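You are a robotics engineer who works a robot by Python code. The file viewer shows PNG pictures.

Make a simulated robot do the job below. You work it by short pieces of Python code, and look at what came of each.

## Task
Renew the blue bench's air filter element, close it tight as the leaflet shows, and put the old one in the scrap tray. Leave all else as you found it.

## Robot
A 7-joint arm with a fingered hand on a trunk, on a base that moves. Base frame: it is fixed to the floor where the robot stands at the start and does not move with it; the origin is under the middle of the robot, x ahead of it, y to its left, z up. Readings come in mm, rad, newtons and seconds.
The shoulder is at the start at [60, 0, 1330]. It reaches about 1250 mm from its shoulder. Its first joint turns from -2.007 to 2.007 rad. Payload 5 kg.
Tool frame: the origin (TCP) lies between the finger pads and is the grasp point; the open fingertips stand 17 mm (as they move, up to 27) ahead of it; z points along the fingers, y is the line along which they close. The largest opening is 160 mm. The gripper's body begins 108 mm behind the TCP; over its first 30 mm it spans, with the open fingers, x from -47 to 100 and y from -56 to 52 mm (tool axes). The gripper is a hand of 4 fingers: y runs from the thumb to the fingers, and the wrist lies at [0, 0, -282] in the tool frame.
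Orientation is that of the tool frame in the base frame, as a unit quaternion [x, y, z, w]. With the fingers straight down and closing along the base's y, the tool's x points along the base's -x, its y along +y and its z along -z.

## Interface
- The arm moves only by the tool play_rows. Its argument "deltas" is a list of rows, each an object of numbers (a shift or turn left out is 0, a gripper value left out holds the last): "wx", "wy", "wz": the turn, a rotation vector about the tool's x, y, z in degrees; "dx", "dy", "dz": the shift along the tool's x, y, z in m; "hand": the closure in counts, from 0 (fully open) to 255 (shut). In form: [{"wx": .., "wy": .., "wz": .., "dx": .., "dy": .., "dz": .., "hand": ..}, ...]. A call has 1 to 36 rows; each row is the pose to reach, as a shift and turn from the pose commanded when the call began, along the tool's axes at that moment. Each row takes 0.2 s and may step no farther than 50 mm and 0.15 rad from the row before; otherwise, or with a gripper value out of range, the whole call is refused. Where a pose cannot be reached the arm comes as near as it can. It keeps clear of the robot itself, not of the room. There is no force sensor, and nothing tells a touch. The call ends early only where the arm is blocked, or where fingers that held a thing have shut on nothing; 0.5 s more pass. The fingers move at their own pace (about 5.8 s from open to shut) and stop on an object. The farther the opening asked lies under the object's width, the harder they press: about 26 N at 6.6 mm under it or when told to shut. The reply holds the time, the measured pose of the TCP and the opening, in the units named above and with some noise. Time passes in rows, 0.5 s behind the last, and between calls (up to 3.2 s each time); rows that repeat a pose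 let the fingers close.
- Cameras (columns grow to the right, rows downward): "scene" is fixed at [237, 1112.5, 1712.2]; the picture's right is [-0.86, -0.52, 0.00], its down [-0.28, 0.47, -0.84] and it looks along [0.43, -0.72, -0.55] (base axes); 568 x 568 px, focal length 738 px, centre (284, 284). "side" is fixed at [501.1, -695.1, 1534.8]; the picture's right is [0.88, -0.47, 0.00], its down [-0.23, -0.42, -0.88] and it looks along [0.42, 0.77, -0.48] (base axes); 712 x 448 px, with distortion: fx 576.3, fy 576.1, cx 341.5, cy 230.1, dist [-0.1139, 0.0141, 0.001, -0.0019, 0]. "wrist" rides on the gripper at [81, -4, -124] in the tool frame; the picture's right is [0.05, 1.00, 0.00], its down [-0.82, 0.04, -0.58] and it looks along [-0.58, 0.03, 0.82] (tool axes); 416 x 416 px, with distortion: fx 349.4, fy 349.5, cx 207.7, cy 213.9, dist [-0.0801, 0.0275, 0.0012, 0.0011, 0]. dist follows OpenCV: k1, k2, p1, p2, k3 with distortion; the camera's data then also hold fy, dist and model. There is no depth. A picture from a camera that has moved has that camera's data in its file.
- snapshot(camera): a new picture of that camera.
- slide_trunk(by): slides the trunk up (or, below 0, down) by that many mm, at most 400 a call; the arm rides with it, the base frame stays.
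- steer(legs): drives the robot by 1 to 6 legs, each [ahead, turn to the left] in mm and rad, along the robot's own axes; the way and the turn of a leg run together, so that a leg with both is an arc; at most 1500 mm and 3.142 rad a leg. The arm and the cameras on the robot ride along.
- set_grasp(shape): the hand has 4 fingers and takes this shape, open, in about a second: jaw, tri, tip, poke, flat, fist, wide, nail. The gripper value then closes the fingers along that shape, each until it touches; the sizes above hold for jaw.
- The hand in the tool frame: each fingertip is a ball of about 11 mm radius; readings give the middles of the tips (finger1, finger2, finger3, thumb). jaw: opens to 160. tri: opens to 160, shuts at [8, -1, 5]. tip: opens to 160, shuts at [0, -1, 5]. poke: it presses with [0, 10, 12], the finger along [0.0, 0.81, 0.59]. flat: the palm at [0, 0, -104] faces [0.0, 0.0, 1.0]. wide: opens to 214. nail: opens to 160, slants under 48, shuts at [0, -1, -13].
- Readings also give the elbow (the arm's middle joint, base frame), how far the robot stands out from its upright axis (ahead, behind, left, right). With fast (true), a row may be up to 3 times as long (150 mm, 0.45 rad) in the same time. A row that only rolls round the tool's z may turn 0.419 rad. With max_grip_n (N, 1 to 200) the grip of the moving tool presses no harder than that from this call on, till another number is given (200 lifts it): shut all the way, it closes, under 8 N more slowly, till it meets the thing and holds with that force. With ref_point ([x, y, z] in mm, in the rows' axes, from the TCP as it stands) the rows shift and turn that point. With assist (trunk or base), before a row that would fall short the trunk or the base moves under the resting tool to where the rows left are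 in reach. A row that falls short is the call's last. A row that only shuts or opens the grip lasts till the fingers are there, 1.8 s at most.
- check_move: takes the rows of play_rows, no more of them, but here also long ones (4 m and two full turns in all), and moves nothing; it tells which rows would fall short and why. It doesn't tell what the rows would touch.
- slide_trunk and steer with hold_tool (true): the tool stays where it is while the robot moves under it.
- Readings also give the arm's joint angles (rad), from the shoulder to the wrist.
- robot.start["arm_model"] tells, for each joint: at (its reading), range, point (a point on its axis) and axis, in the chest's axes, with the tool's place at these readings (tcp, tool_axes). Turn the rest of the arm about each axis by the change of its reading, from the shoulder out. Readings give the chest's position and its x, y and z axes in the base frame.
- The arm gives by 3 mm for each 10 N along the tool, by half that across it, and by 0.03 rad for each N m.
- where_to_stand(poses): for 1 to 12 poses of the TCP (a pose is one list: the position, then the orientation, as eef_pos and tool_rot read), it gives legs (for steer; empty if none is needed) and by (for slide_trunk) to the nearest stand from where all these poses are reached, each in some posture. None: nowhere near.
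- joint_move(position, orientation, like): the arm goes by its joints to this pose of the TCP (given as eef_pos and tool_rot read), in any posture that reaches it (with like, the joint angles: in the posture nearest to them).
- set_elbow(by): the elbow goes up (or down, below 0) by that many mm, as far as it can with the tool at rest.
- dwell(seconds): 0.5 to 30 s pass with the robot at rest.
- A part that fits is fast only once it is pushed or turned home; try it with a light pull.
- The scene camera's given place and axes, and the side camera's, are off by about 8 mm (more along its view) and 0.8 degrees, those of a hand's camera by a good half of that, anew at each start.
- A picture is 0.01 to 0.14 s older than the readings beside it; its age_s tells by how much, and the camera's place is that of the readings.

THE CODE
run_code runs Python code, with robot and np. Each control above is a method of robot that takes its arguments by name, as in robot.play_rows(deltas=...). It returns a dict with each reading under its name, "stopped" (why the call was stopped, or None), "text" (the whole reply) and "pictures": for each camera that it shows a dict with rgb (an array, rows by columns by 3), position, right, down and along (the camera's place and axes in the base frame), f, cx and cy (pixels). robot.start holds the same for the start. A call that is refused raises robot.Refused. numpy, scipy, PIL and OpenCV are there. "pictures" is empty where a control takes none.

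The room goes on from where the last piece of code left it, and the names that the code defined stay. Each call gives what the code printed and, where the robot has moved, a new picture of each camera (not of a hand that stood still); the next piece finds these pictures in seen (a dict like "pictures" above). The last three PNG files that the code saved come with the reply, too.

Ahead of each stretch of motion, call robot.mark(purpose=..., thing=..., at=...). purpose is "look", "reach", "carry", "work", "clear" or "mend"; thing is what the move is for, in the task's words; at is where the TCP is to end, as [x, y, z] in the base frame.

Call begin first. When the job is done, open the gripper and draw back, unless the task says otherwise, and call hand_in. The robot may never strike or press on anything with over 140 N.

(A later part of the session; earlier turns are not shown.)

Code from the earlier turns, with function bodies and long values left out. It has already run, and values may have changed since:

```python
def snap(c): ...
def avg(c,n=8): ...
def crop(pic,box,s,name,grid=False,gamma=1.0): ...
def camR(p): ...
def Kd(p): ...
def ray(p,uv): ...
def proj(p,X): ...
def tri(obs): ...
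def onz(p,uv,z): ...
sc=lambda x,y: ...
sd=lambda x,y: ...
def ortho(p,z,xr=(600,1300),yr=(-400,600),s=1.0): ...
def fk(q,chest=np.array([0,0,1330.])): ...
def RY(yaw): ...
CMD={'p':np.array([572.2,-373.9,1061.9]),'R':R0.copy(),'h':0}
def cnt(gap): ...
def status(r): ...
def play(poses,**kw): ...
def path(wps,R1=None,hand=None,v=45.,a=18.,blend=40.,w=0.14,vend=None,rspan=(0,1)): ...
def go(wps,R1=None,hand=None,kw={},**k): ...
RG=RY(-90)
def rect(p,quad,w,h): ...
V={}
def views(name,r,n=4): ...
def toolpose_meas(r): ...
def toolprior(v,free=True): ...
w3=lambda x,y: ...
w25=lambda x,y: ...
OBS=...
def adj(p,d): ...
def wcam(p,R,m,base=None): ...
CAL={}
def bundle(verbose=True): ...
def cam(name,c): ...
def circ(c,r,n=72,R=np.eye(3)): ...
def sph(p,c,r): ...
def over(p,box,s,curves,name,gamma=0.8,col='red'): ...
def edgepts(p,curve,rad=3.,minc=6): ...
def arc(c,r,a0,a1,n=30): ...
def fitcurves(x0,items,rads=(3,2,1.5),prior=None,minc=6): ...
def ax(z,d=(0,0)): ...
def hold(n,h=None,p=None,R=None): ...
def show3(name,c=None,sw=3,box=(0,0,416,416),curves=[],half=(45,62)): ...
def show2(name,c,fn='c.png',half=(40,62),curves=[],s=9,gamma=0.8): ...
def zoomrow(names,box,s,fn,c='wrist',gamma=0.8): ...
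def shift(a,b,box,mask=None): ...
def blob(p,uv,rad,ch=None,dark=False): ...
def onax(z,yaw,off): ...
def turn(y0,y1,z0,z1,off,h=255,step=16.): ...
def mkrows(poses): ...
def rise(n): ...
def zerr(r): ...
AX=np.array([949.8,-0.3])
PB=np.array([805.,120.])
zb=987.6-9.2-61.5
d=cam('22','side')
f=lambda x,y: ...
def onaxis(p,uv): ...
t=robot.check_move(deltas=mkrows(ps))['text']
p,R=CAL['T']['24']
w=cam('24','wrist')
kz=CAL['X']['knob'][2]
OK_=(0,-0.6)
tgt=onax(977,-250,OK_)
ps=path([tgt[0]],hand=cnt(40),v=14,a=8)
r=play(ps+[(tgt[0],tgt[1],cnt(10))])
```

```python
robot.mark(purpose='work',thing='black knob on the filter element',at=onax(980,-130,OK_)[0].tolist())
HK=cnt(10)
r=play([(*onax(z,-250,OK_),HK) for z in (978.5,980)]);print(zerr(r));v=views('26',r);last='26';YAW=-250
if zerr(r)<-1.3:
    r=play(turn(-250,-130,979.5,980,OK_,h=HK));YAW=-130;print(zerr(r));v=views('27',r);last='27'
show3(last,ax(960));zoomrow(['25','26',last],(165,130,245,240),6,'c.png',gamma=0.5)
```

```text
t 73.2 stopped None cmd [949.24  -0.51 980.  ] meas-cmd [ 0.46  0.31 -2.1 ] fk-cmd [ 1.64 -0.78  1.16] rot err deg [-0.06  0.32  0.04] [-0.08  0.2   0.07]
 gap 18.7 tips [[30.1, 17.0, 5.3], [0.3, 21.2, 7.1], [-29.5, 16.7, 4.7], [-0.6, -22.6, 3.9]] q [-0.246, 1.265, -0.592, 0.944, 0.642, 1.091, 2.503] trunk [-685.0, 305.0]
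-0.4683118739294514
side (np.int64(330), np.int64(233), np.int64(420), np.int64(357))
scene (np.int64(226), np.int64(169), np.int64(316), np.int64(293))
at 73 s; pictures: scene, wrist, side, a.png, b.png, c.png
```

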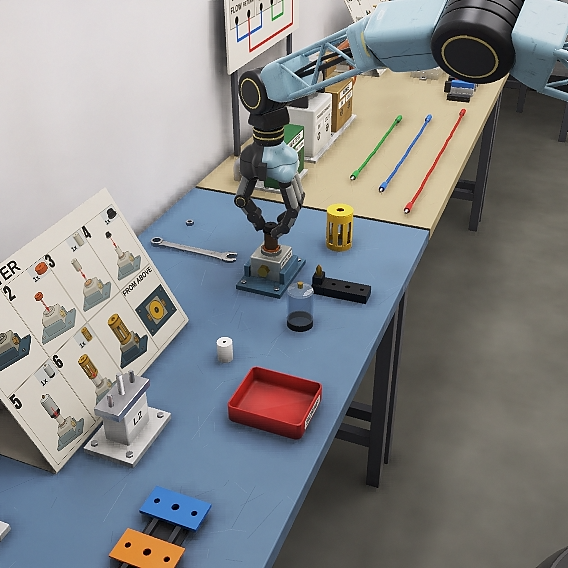

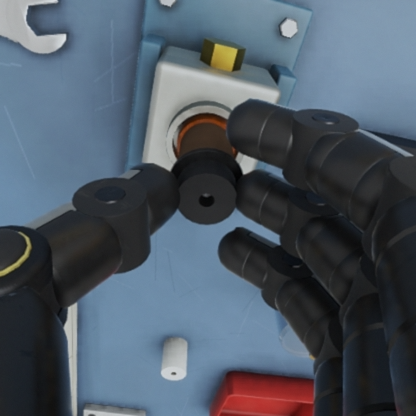

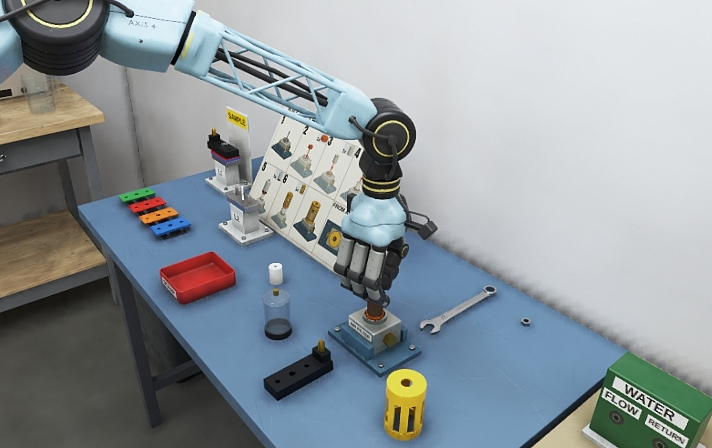

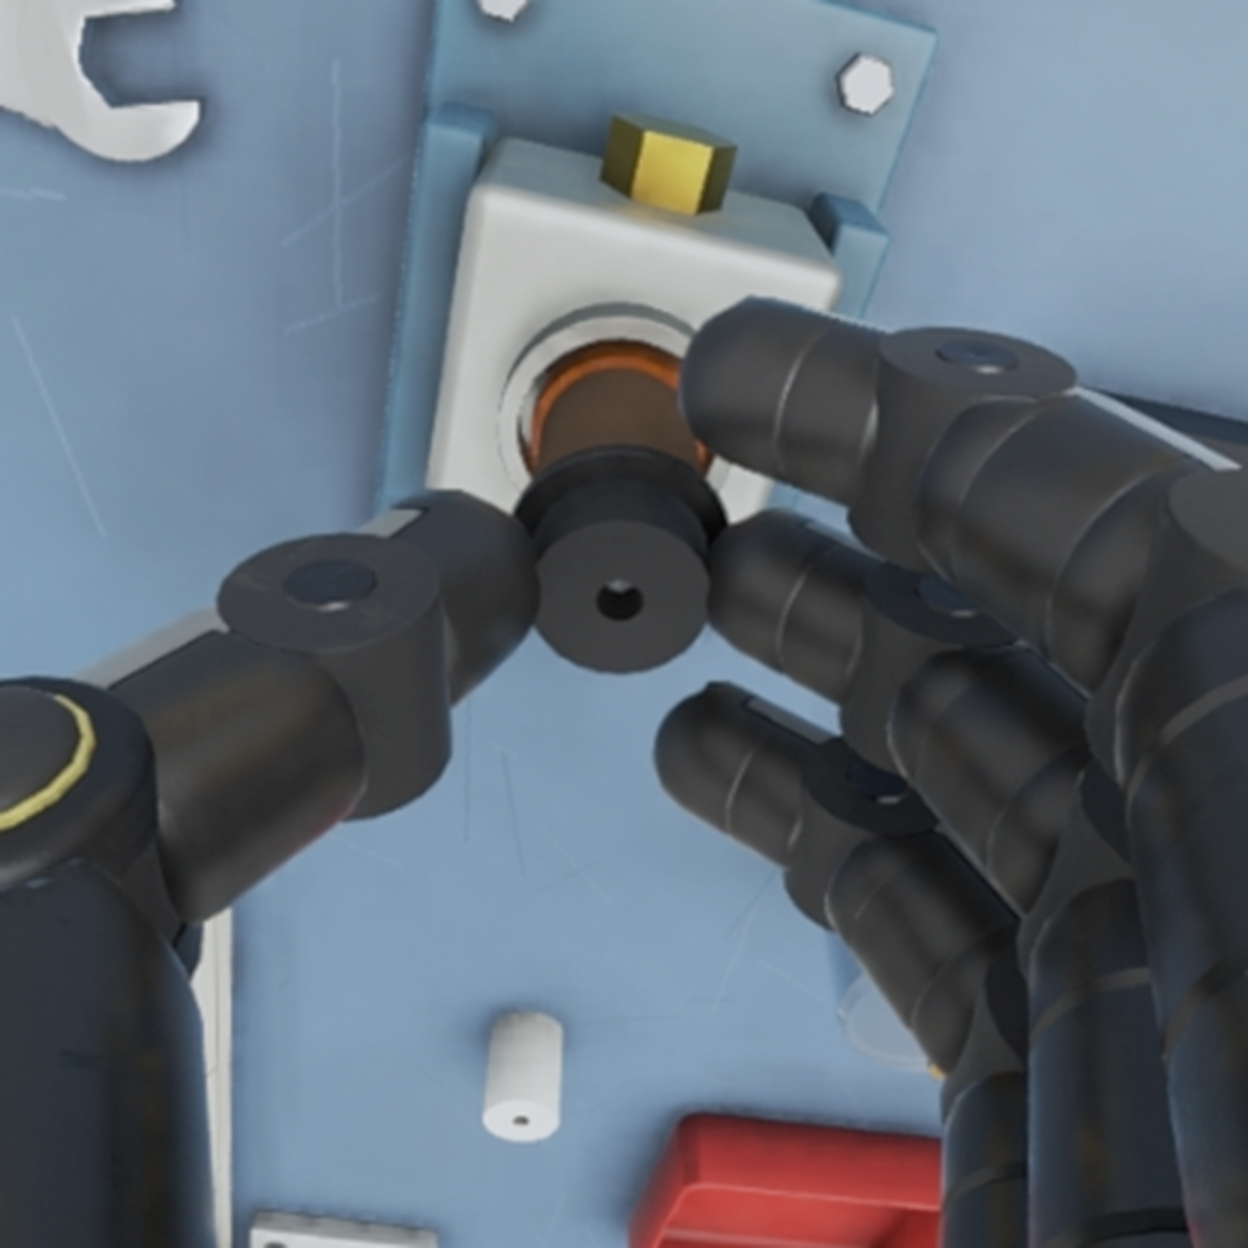

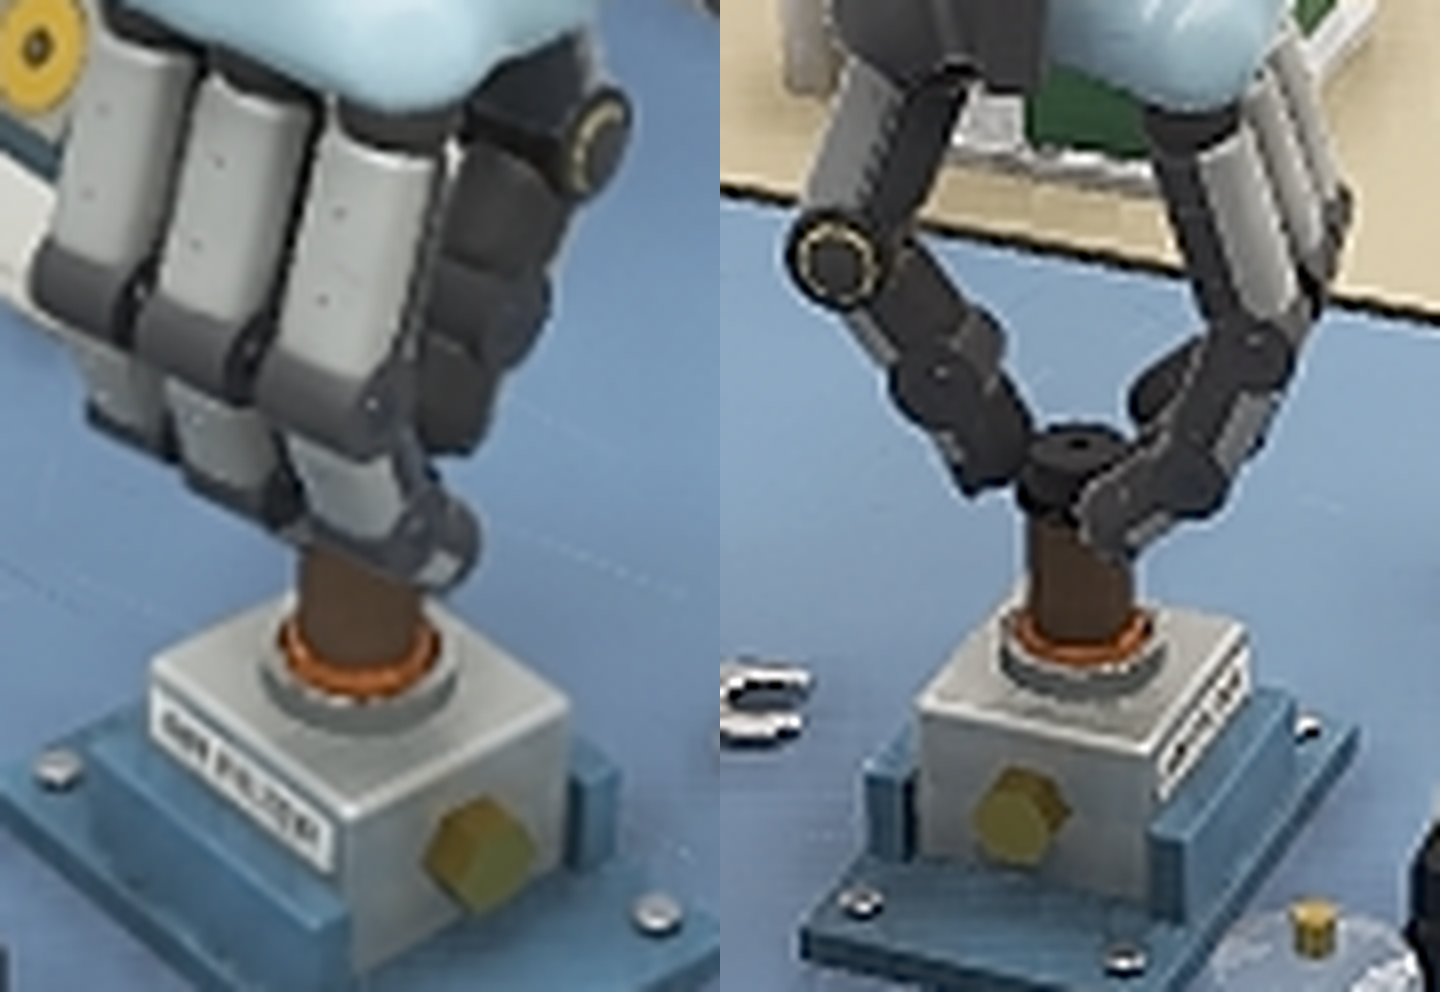

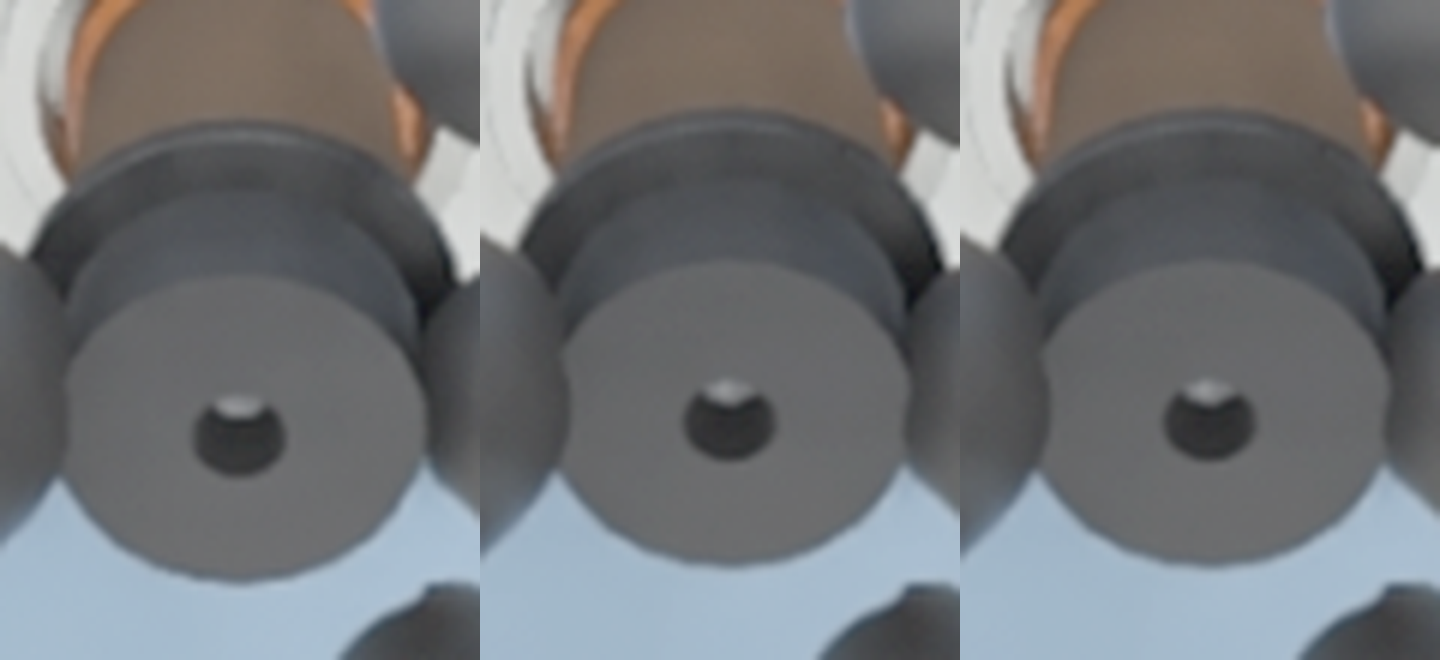

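```python
HK=255
r=play([(*onax(978.5,-250,OK_),HK)]+turn(-250,-120,978.5,979,OK_,h=HK));YAW=-120;print(zerr(r));v=views('27',r);last='27'
show3(last,ax(960));zoomrow(['25','26',last],(165,130,245,240),6,'c.png',gamma=0.5)
```

```text
t 75.8 stopped None cmd [950.32  -0.6  979.  ] meas-cmd [-1.92  2.4  -0.7 ] fk-cmd [-0.99  3.26  0.63] rot err deg [-0.45 -0.13  0.  ] [-0.32 -0.2   0.1 ]
 gap 13.2 tips [[30.2, 4.9, 2.3], [0.2, 22.6, 6.8], [-30.3, 5.9, 1.9], [-0.1, -20.1, 4.9]] q [-0.089, 1.194, -0.19, 0.963, 0.204, 0.997, 0.429] trunk [-685.0, 305.0]
-0.03294031958625965
side (np.int64(330), np.int64(233), np.int64(420), np.int64(357))
scene (np.int64(226), np.int64(169), np.int64(316), np.int64(293))
at 76 s; pictures: scene, wrist, side, a.png, b.png, c.png
```

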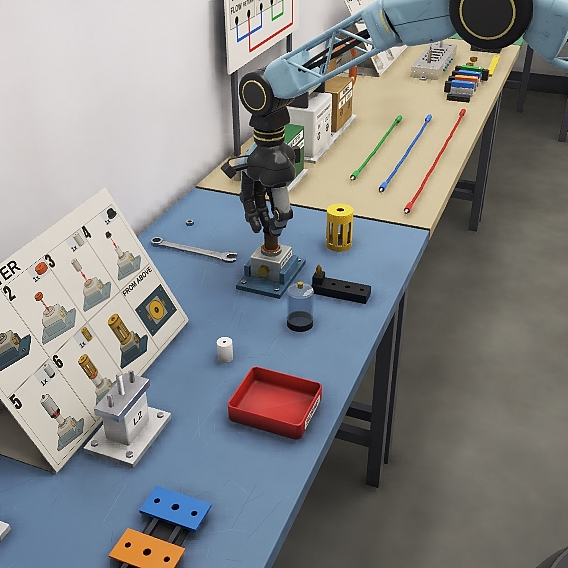

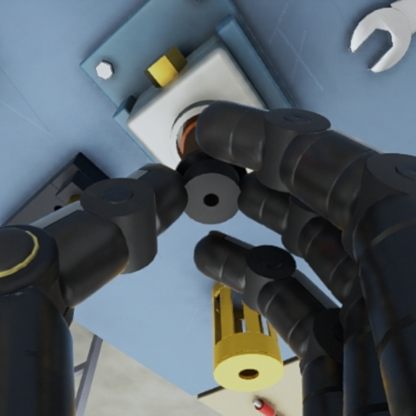

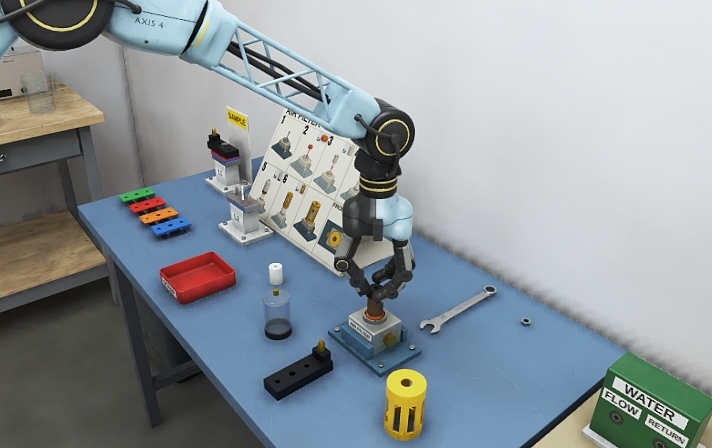

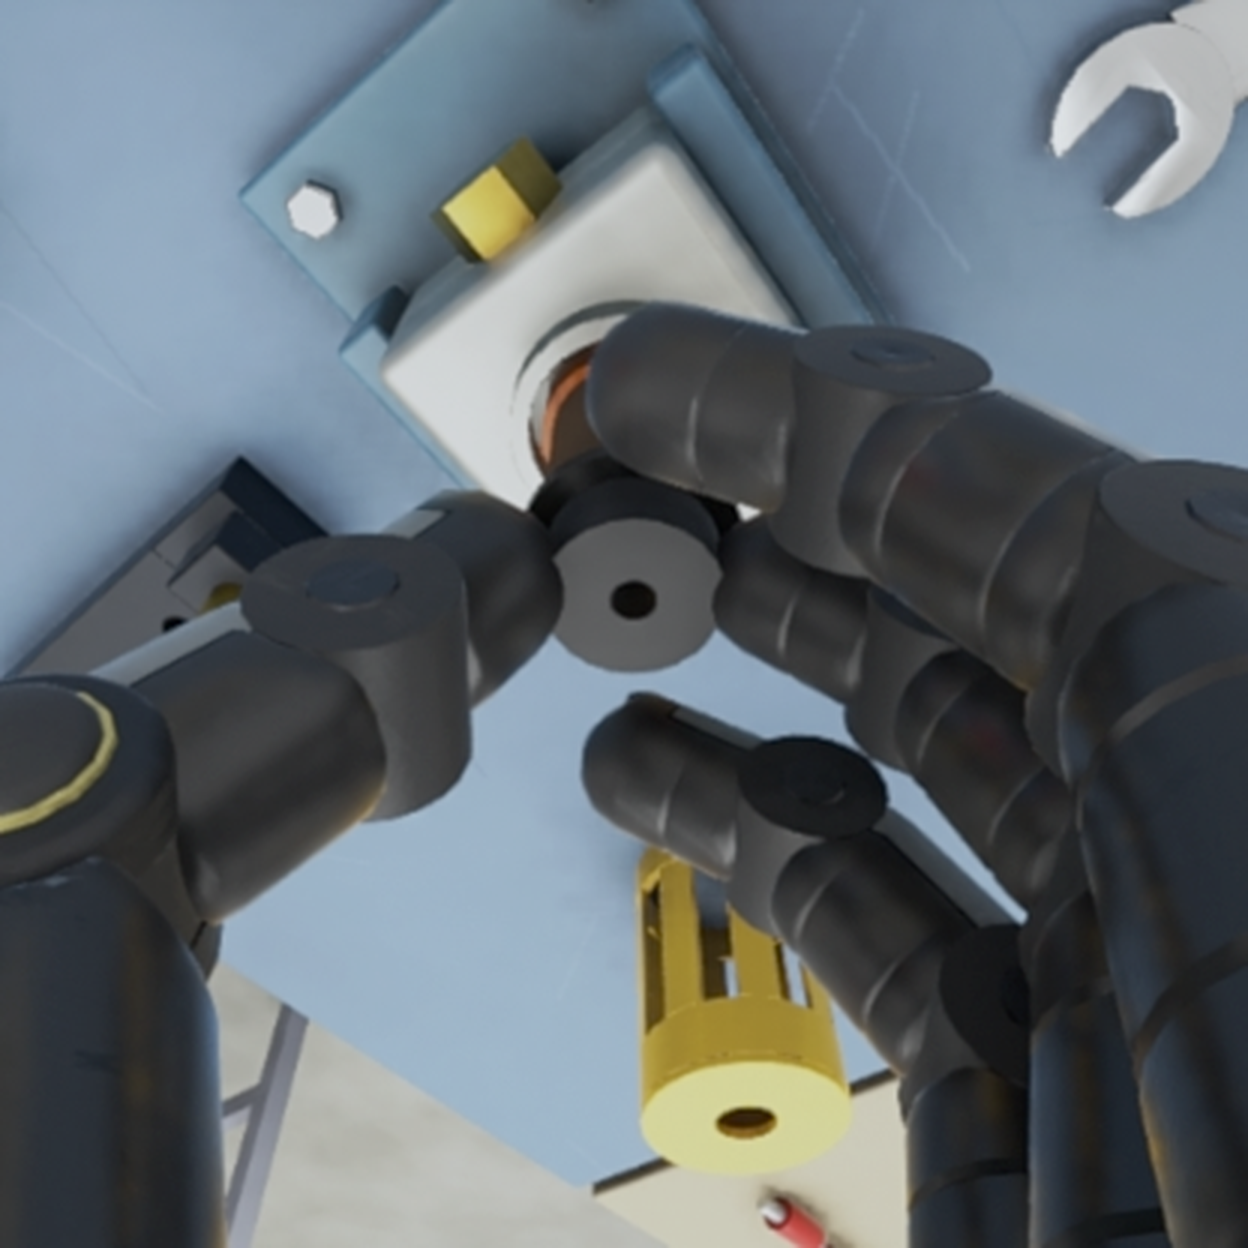

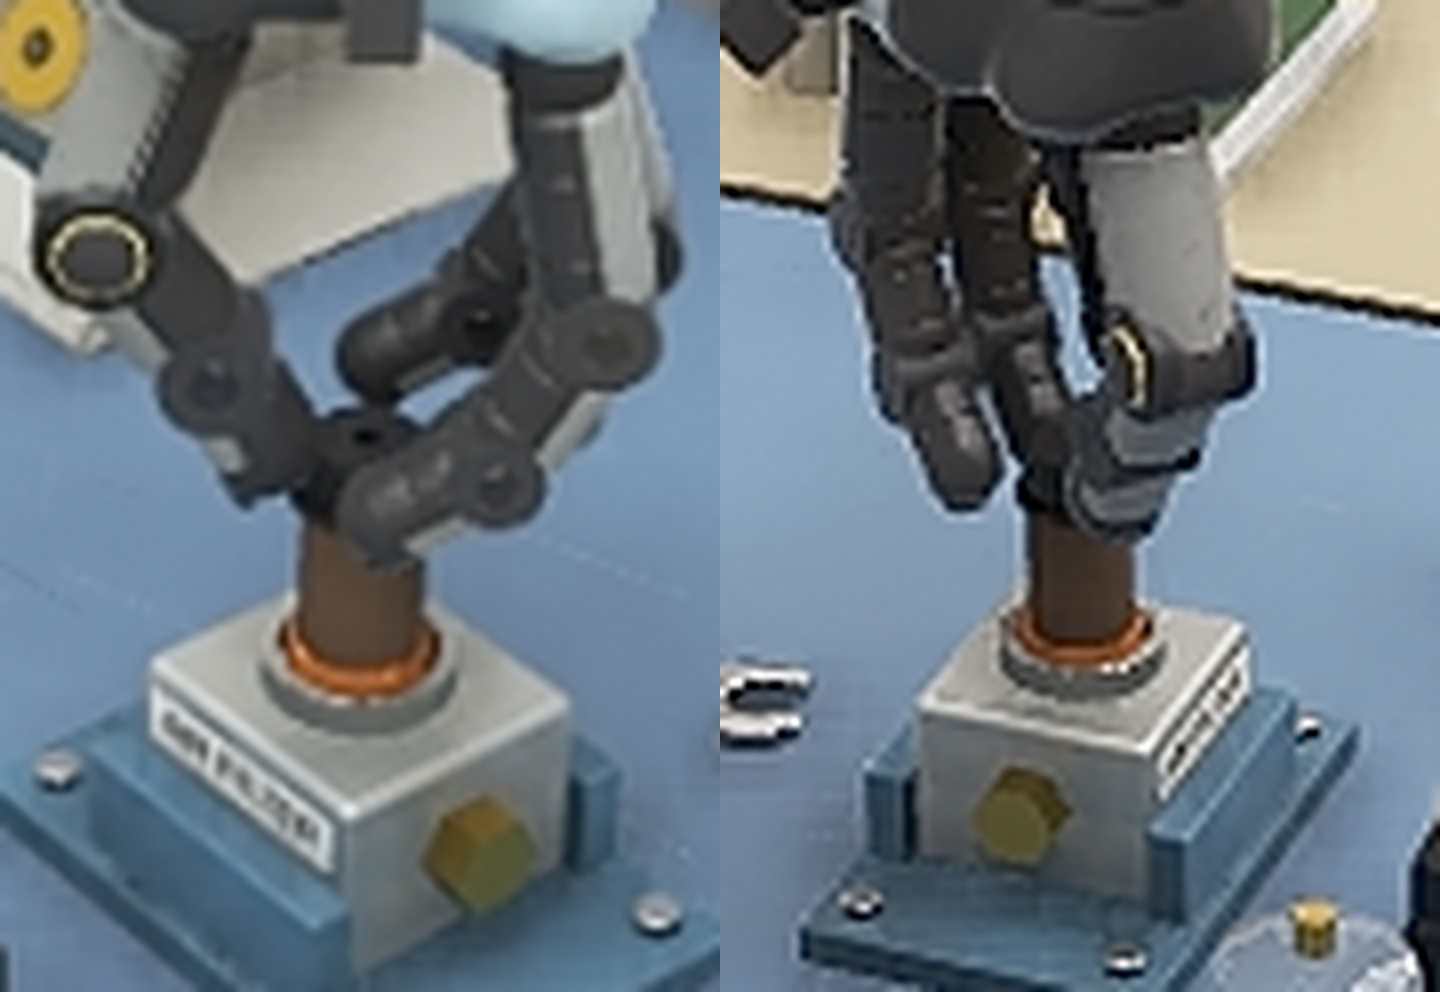

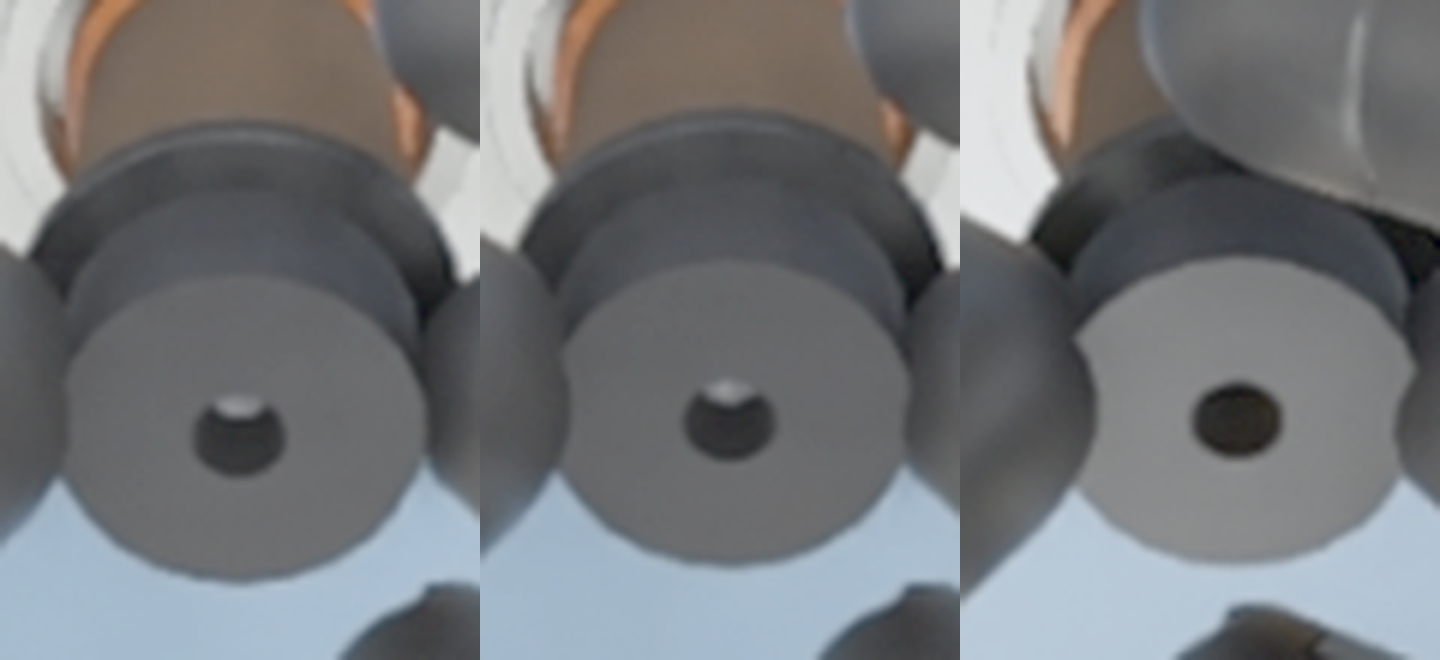

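```python
def intool(name,uv,zt):
    q=wcam(np.zeros(3),np.eye(3),CAL['m']);return onz(q,uv,zt)
for k,uv in [('25',(615,609)),('26',(620,601.5)),('27',(633,600))]:
    p,R=toolprior(V[k])[:2];print(k,p,intool(k,w3(*uv),p[2]-977.4),R.T@(ax(977.4)-p))
OK_=(0.3,1.6)
robot.mark(purpose='work',thing='black knob on the filter element',at=onax(979.8,95,OK_)[0].tolist())
r=play(turn(-120,95,979,979.8,OK_,h=HK));YAW=95;print(zerr(r));v=views('28',r);last='28'
show3(last,ax(960));zoomrow(['26','27',last],(165,130,245,240),6,'c.png',gamma=0.5)
```

```text
25 [949.81  -1.05 976.92] [-0.81 -0.33 -0.48] [-0.71 -0.24 -0.48]
26 [950.1   -0.76 979.73] [-1.39  0.37  2.33] [-0.53  0.12  2.33]
27 [949.07   1.96 979.32] [-0.81  2.14  1.92] [-1.58  1.75  1.94]
t 79.1 stopped None cmd [951.37   0.14 979.8 ] meas-cmd [ 3.53 -1.04  1.2 ] fk-cmd [ 1.81 -0.48  2.12] rot err deg [-0.03  0.65 -0.22] [-0.04  0.43 -0.14]
 gap 12.8 tips [[30.2, 4.9, 2.3], [0.2, 22.6, 6.8], [-30.3, 5.9, 1.9], [0.1, -18.5, 3.6]] q [0.22, 1.258, 0.531, 0.925, -0.576, 1.089, -2.971] trunk [-685.0, 305.0]
1.6608254342647797
side (np.int64(330), np.int64(233), np.int64(420), np.int64(357))
scene (np.int64(226), np.int64(169), np.int64(316), np.int64(293))
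at 79 s; pictures: scene, wrist, side, a.png, b.png, c.png
```

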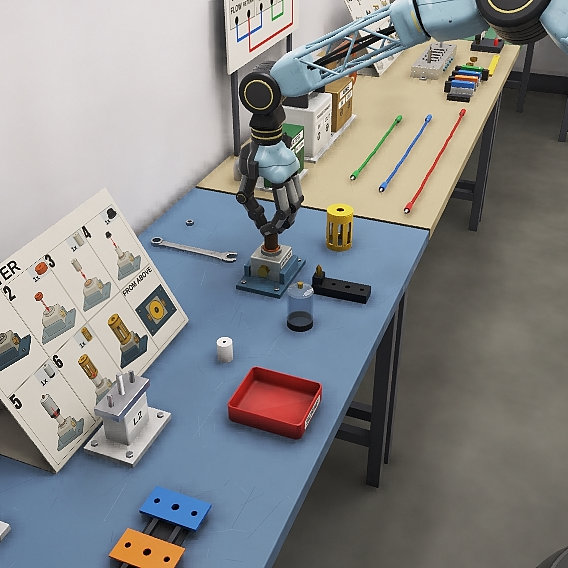

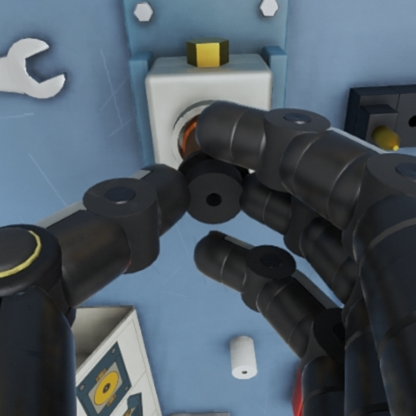

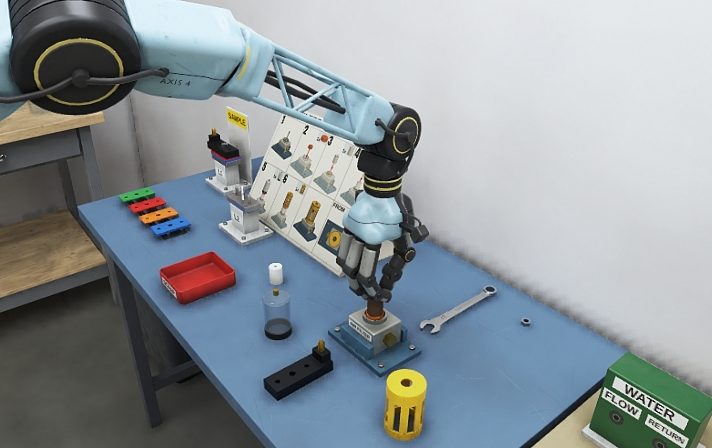

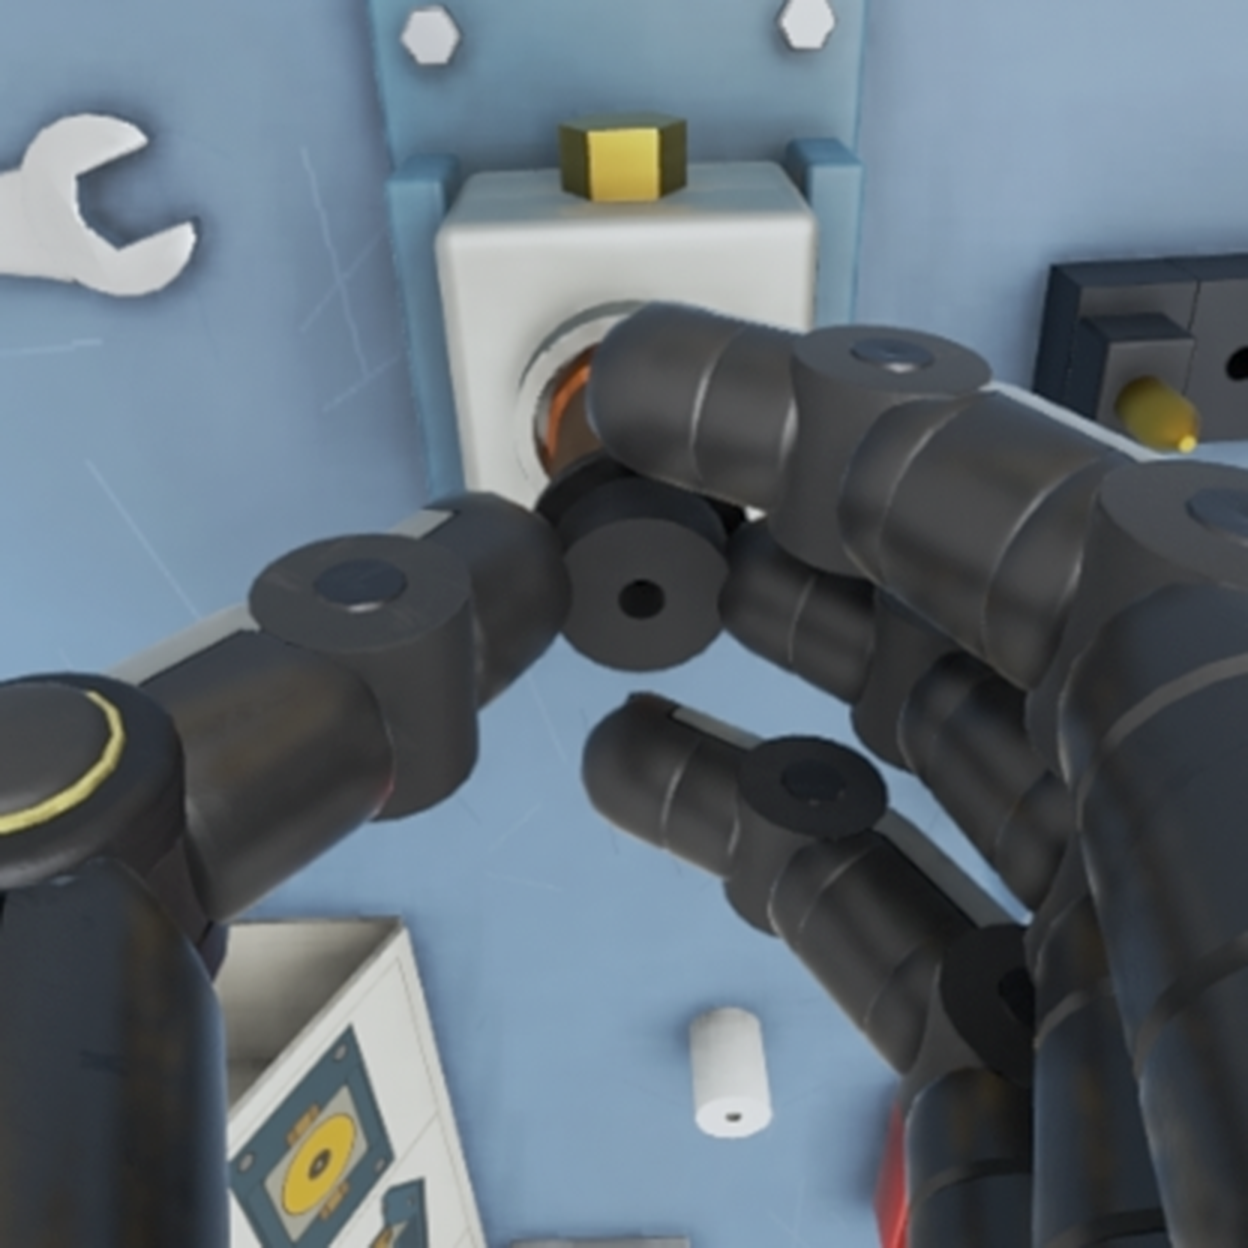

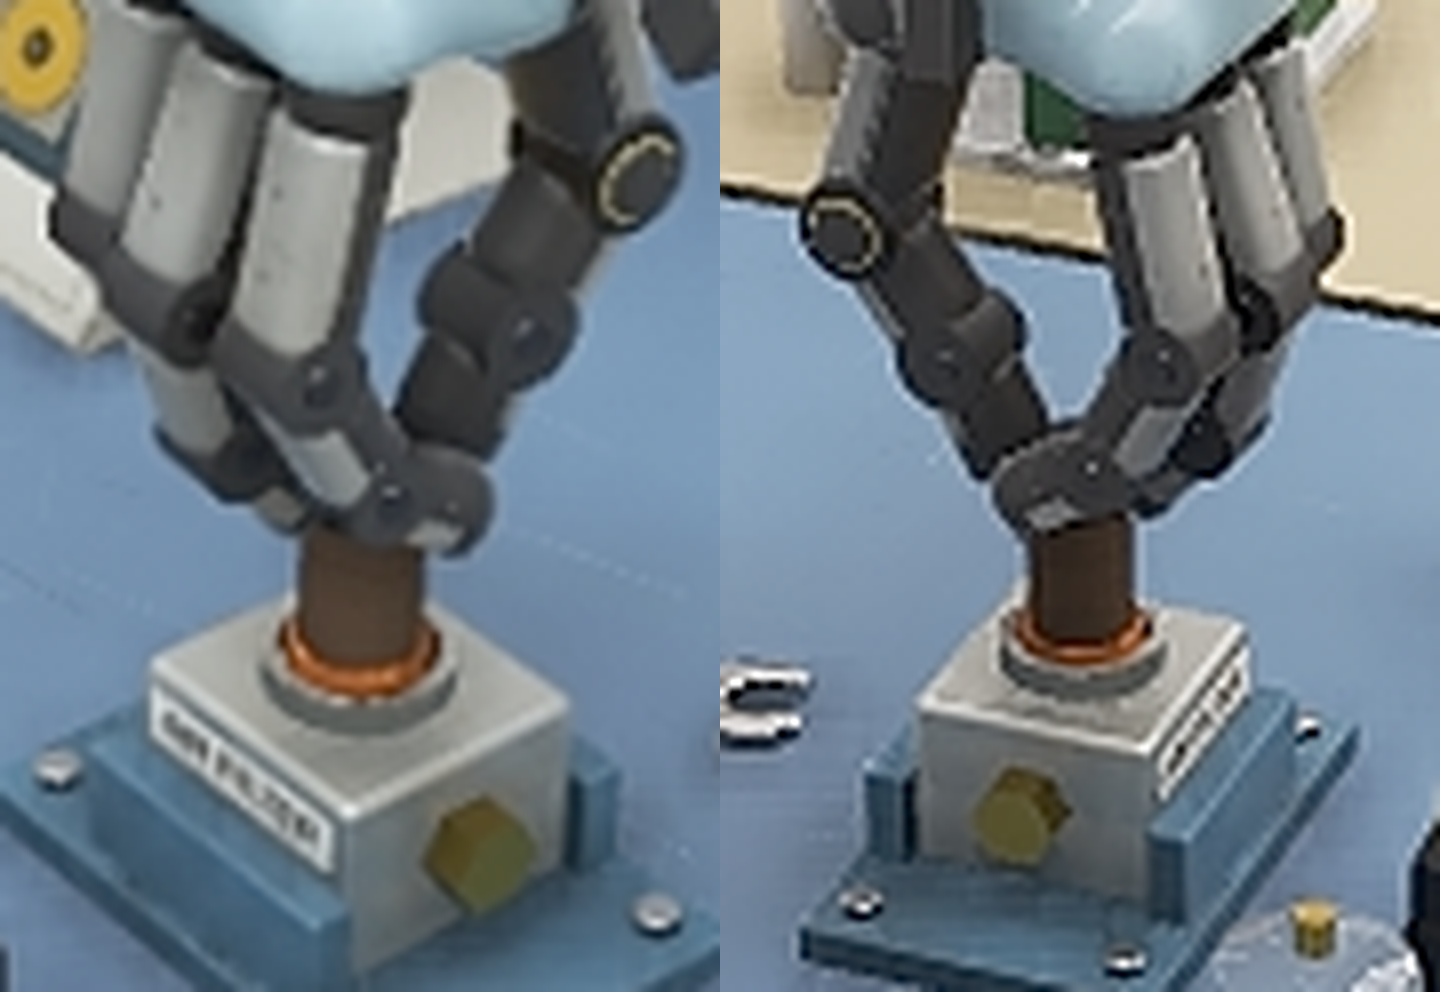

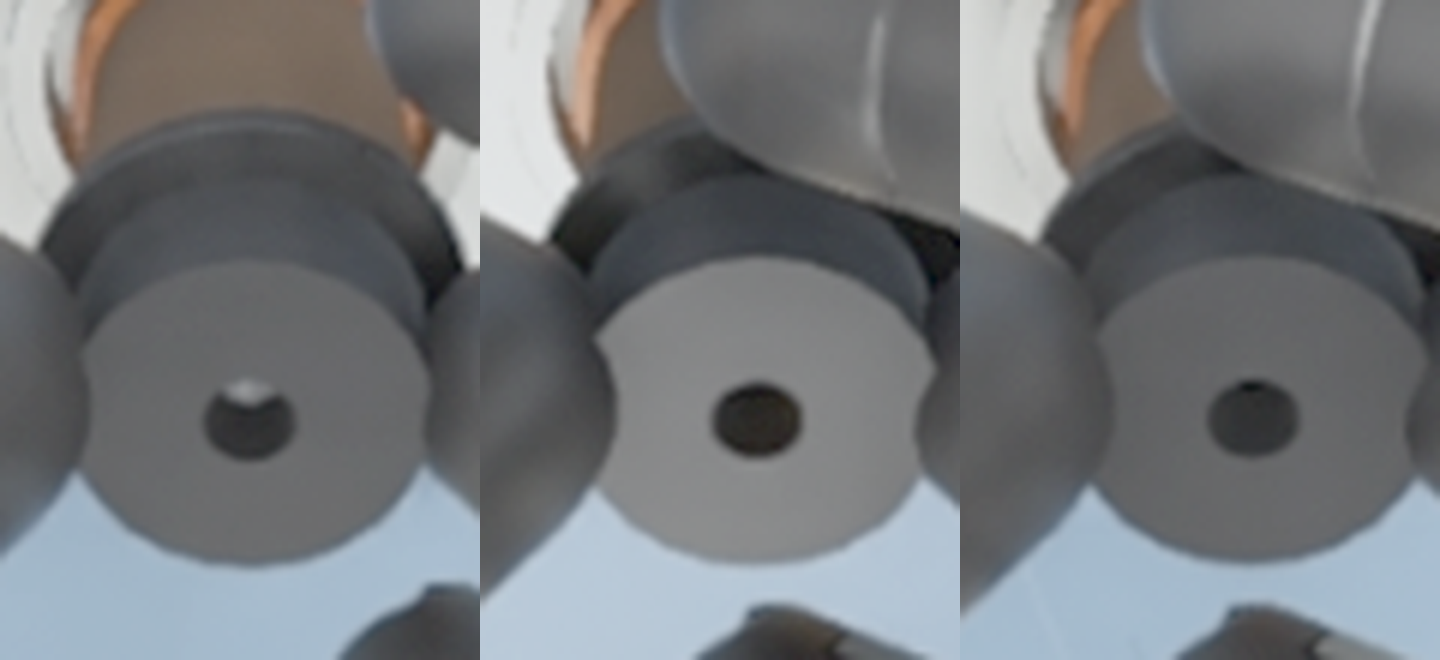

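```python
OK_=(0.3,-0.3)
robot.mark(purpose='reach',thing='black knob on the filter element',at=onax(979.5,-250,OK_)[0].tolist())
r=play([(*onax(981,95,OK_),cnt(34)),(*onax(981,95,OK_),cnt(36))])
r=robot.set_grasp(shape='tip');status(r);print(r['text']);CMD['h']=0
v=views('29',r);show3('29',ax(960))
print(robot.check_move(deltas=[{'dz':0.0}])['text'])
```

```text
t 80.7 stopped None cmd [949.47  -0.03 981.  ] meas-cmd [ 0.23 -0.67 -0.6 ] fk-cmd [ 0.06 -0.19 -1.13] rot err deg [-0.01  0.32 -0.06] [ 0.05  0.27 -0.15]
 gap 37.5 tips [[30.3, 28.0, 5.9], [0.2, 29.2, 6.2], [-29.7, 28.0, 6.5], [-1.0, -30.6, 3.7]] q [0.225, 1.25, 0.529, 0.949, -0.576, 1.072, -2.965] trunk [-685.0, 305.0]
t 81.6 stopped None cmd [949.47  -0.03 981.  ] meas-cmd [ 0.33 -0.67 -0.5 ] fk-cmd [-0.22 -0.27 -1.13] rot err deg [-0.01  0.32 -0.06] [ 0.03  0.33 -0.15]
 gap 159.5 tips [[29.4, 122.0, -12.2], [-1.2, 88.4, 7.0], [-30.1, 121.6, -11.6], [-0.1, -90.3, 4.4]] q [0.225, 1.25, 0.529, 0.949, -0.576, 1.073, -2.965] trunk [-685.0, 305.0]
clock: 81.6
eef_pos: [949.8, -0.7, 980.5]
tool_rot: [0.737, -0.676, -0.002, 0.002]
finger_gap: 159.5
shape: tip
fingertips: [[29.4, 122.0, -12.2], [-1.2, 88.4, 7.0], [-30.1, 121.6, -11.6], [-0.1, -90.3, 4.4]]
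joint angles: [0.225, 1.25, 0.529, 0.949, -0.576, 1.073, -2.965]
elbow: [535.6, -86.4, 1452.5]
trunk travel left (down, up): [-685.0, 305.0]
robot x, y, heading: [1.3, 1.2, 0.002]
stands out: [1057.0, 310.0, 350.0, 350.0]
chest position: [-1.1, -0.0, 1330.1]
chest axes: [[1.0, 0.0, -0.0002], [0.0, 1.0, 0.0], [0.0002, 0.0, 1.0]]
side (np.int64(330), np.int64(233), np.int64(420), np.int64(357))
scene (np.int64(226), np.int64(169), np.int64(316), np.int64(293))
every row is in reach
fingertips at the last pose, as now bent (base frame): [[831.0, -41.0, 993.0], [861.0, -8.0, 974.0], [826.0, 19.0, 993.0], [1039.0, 8.0, 976.0]]
at 82 s; pictures: scene, wrist, side, a.png, b.png
```

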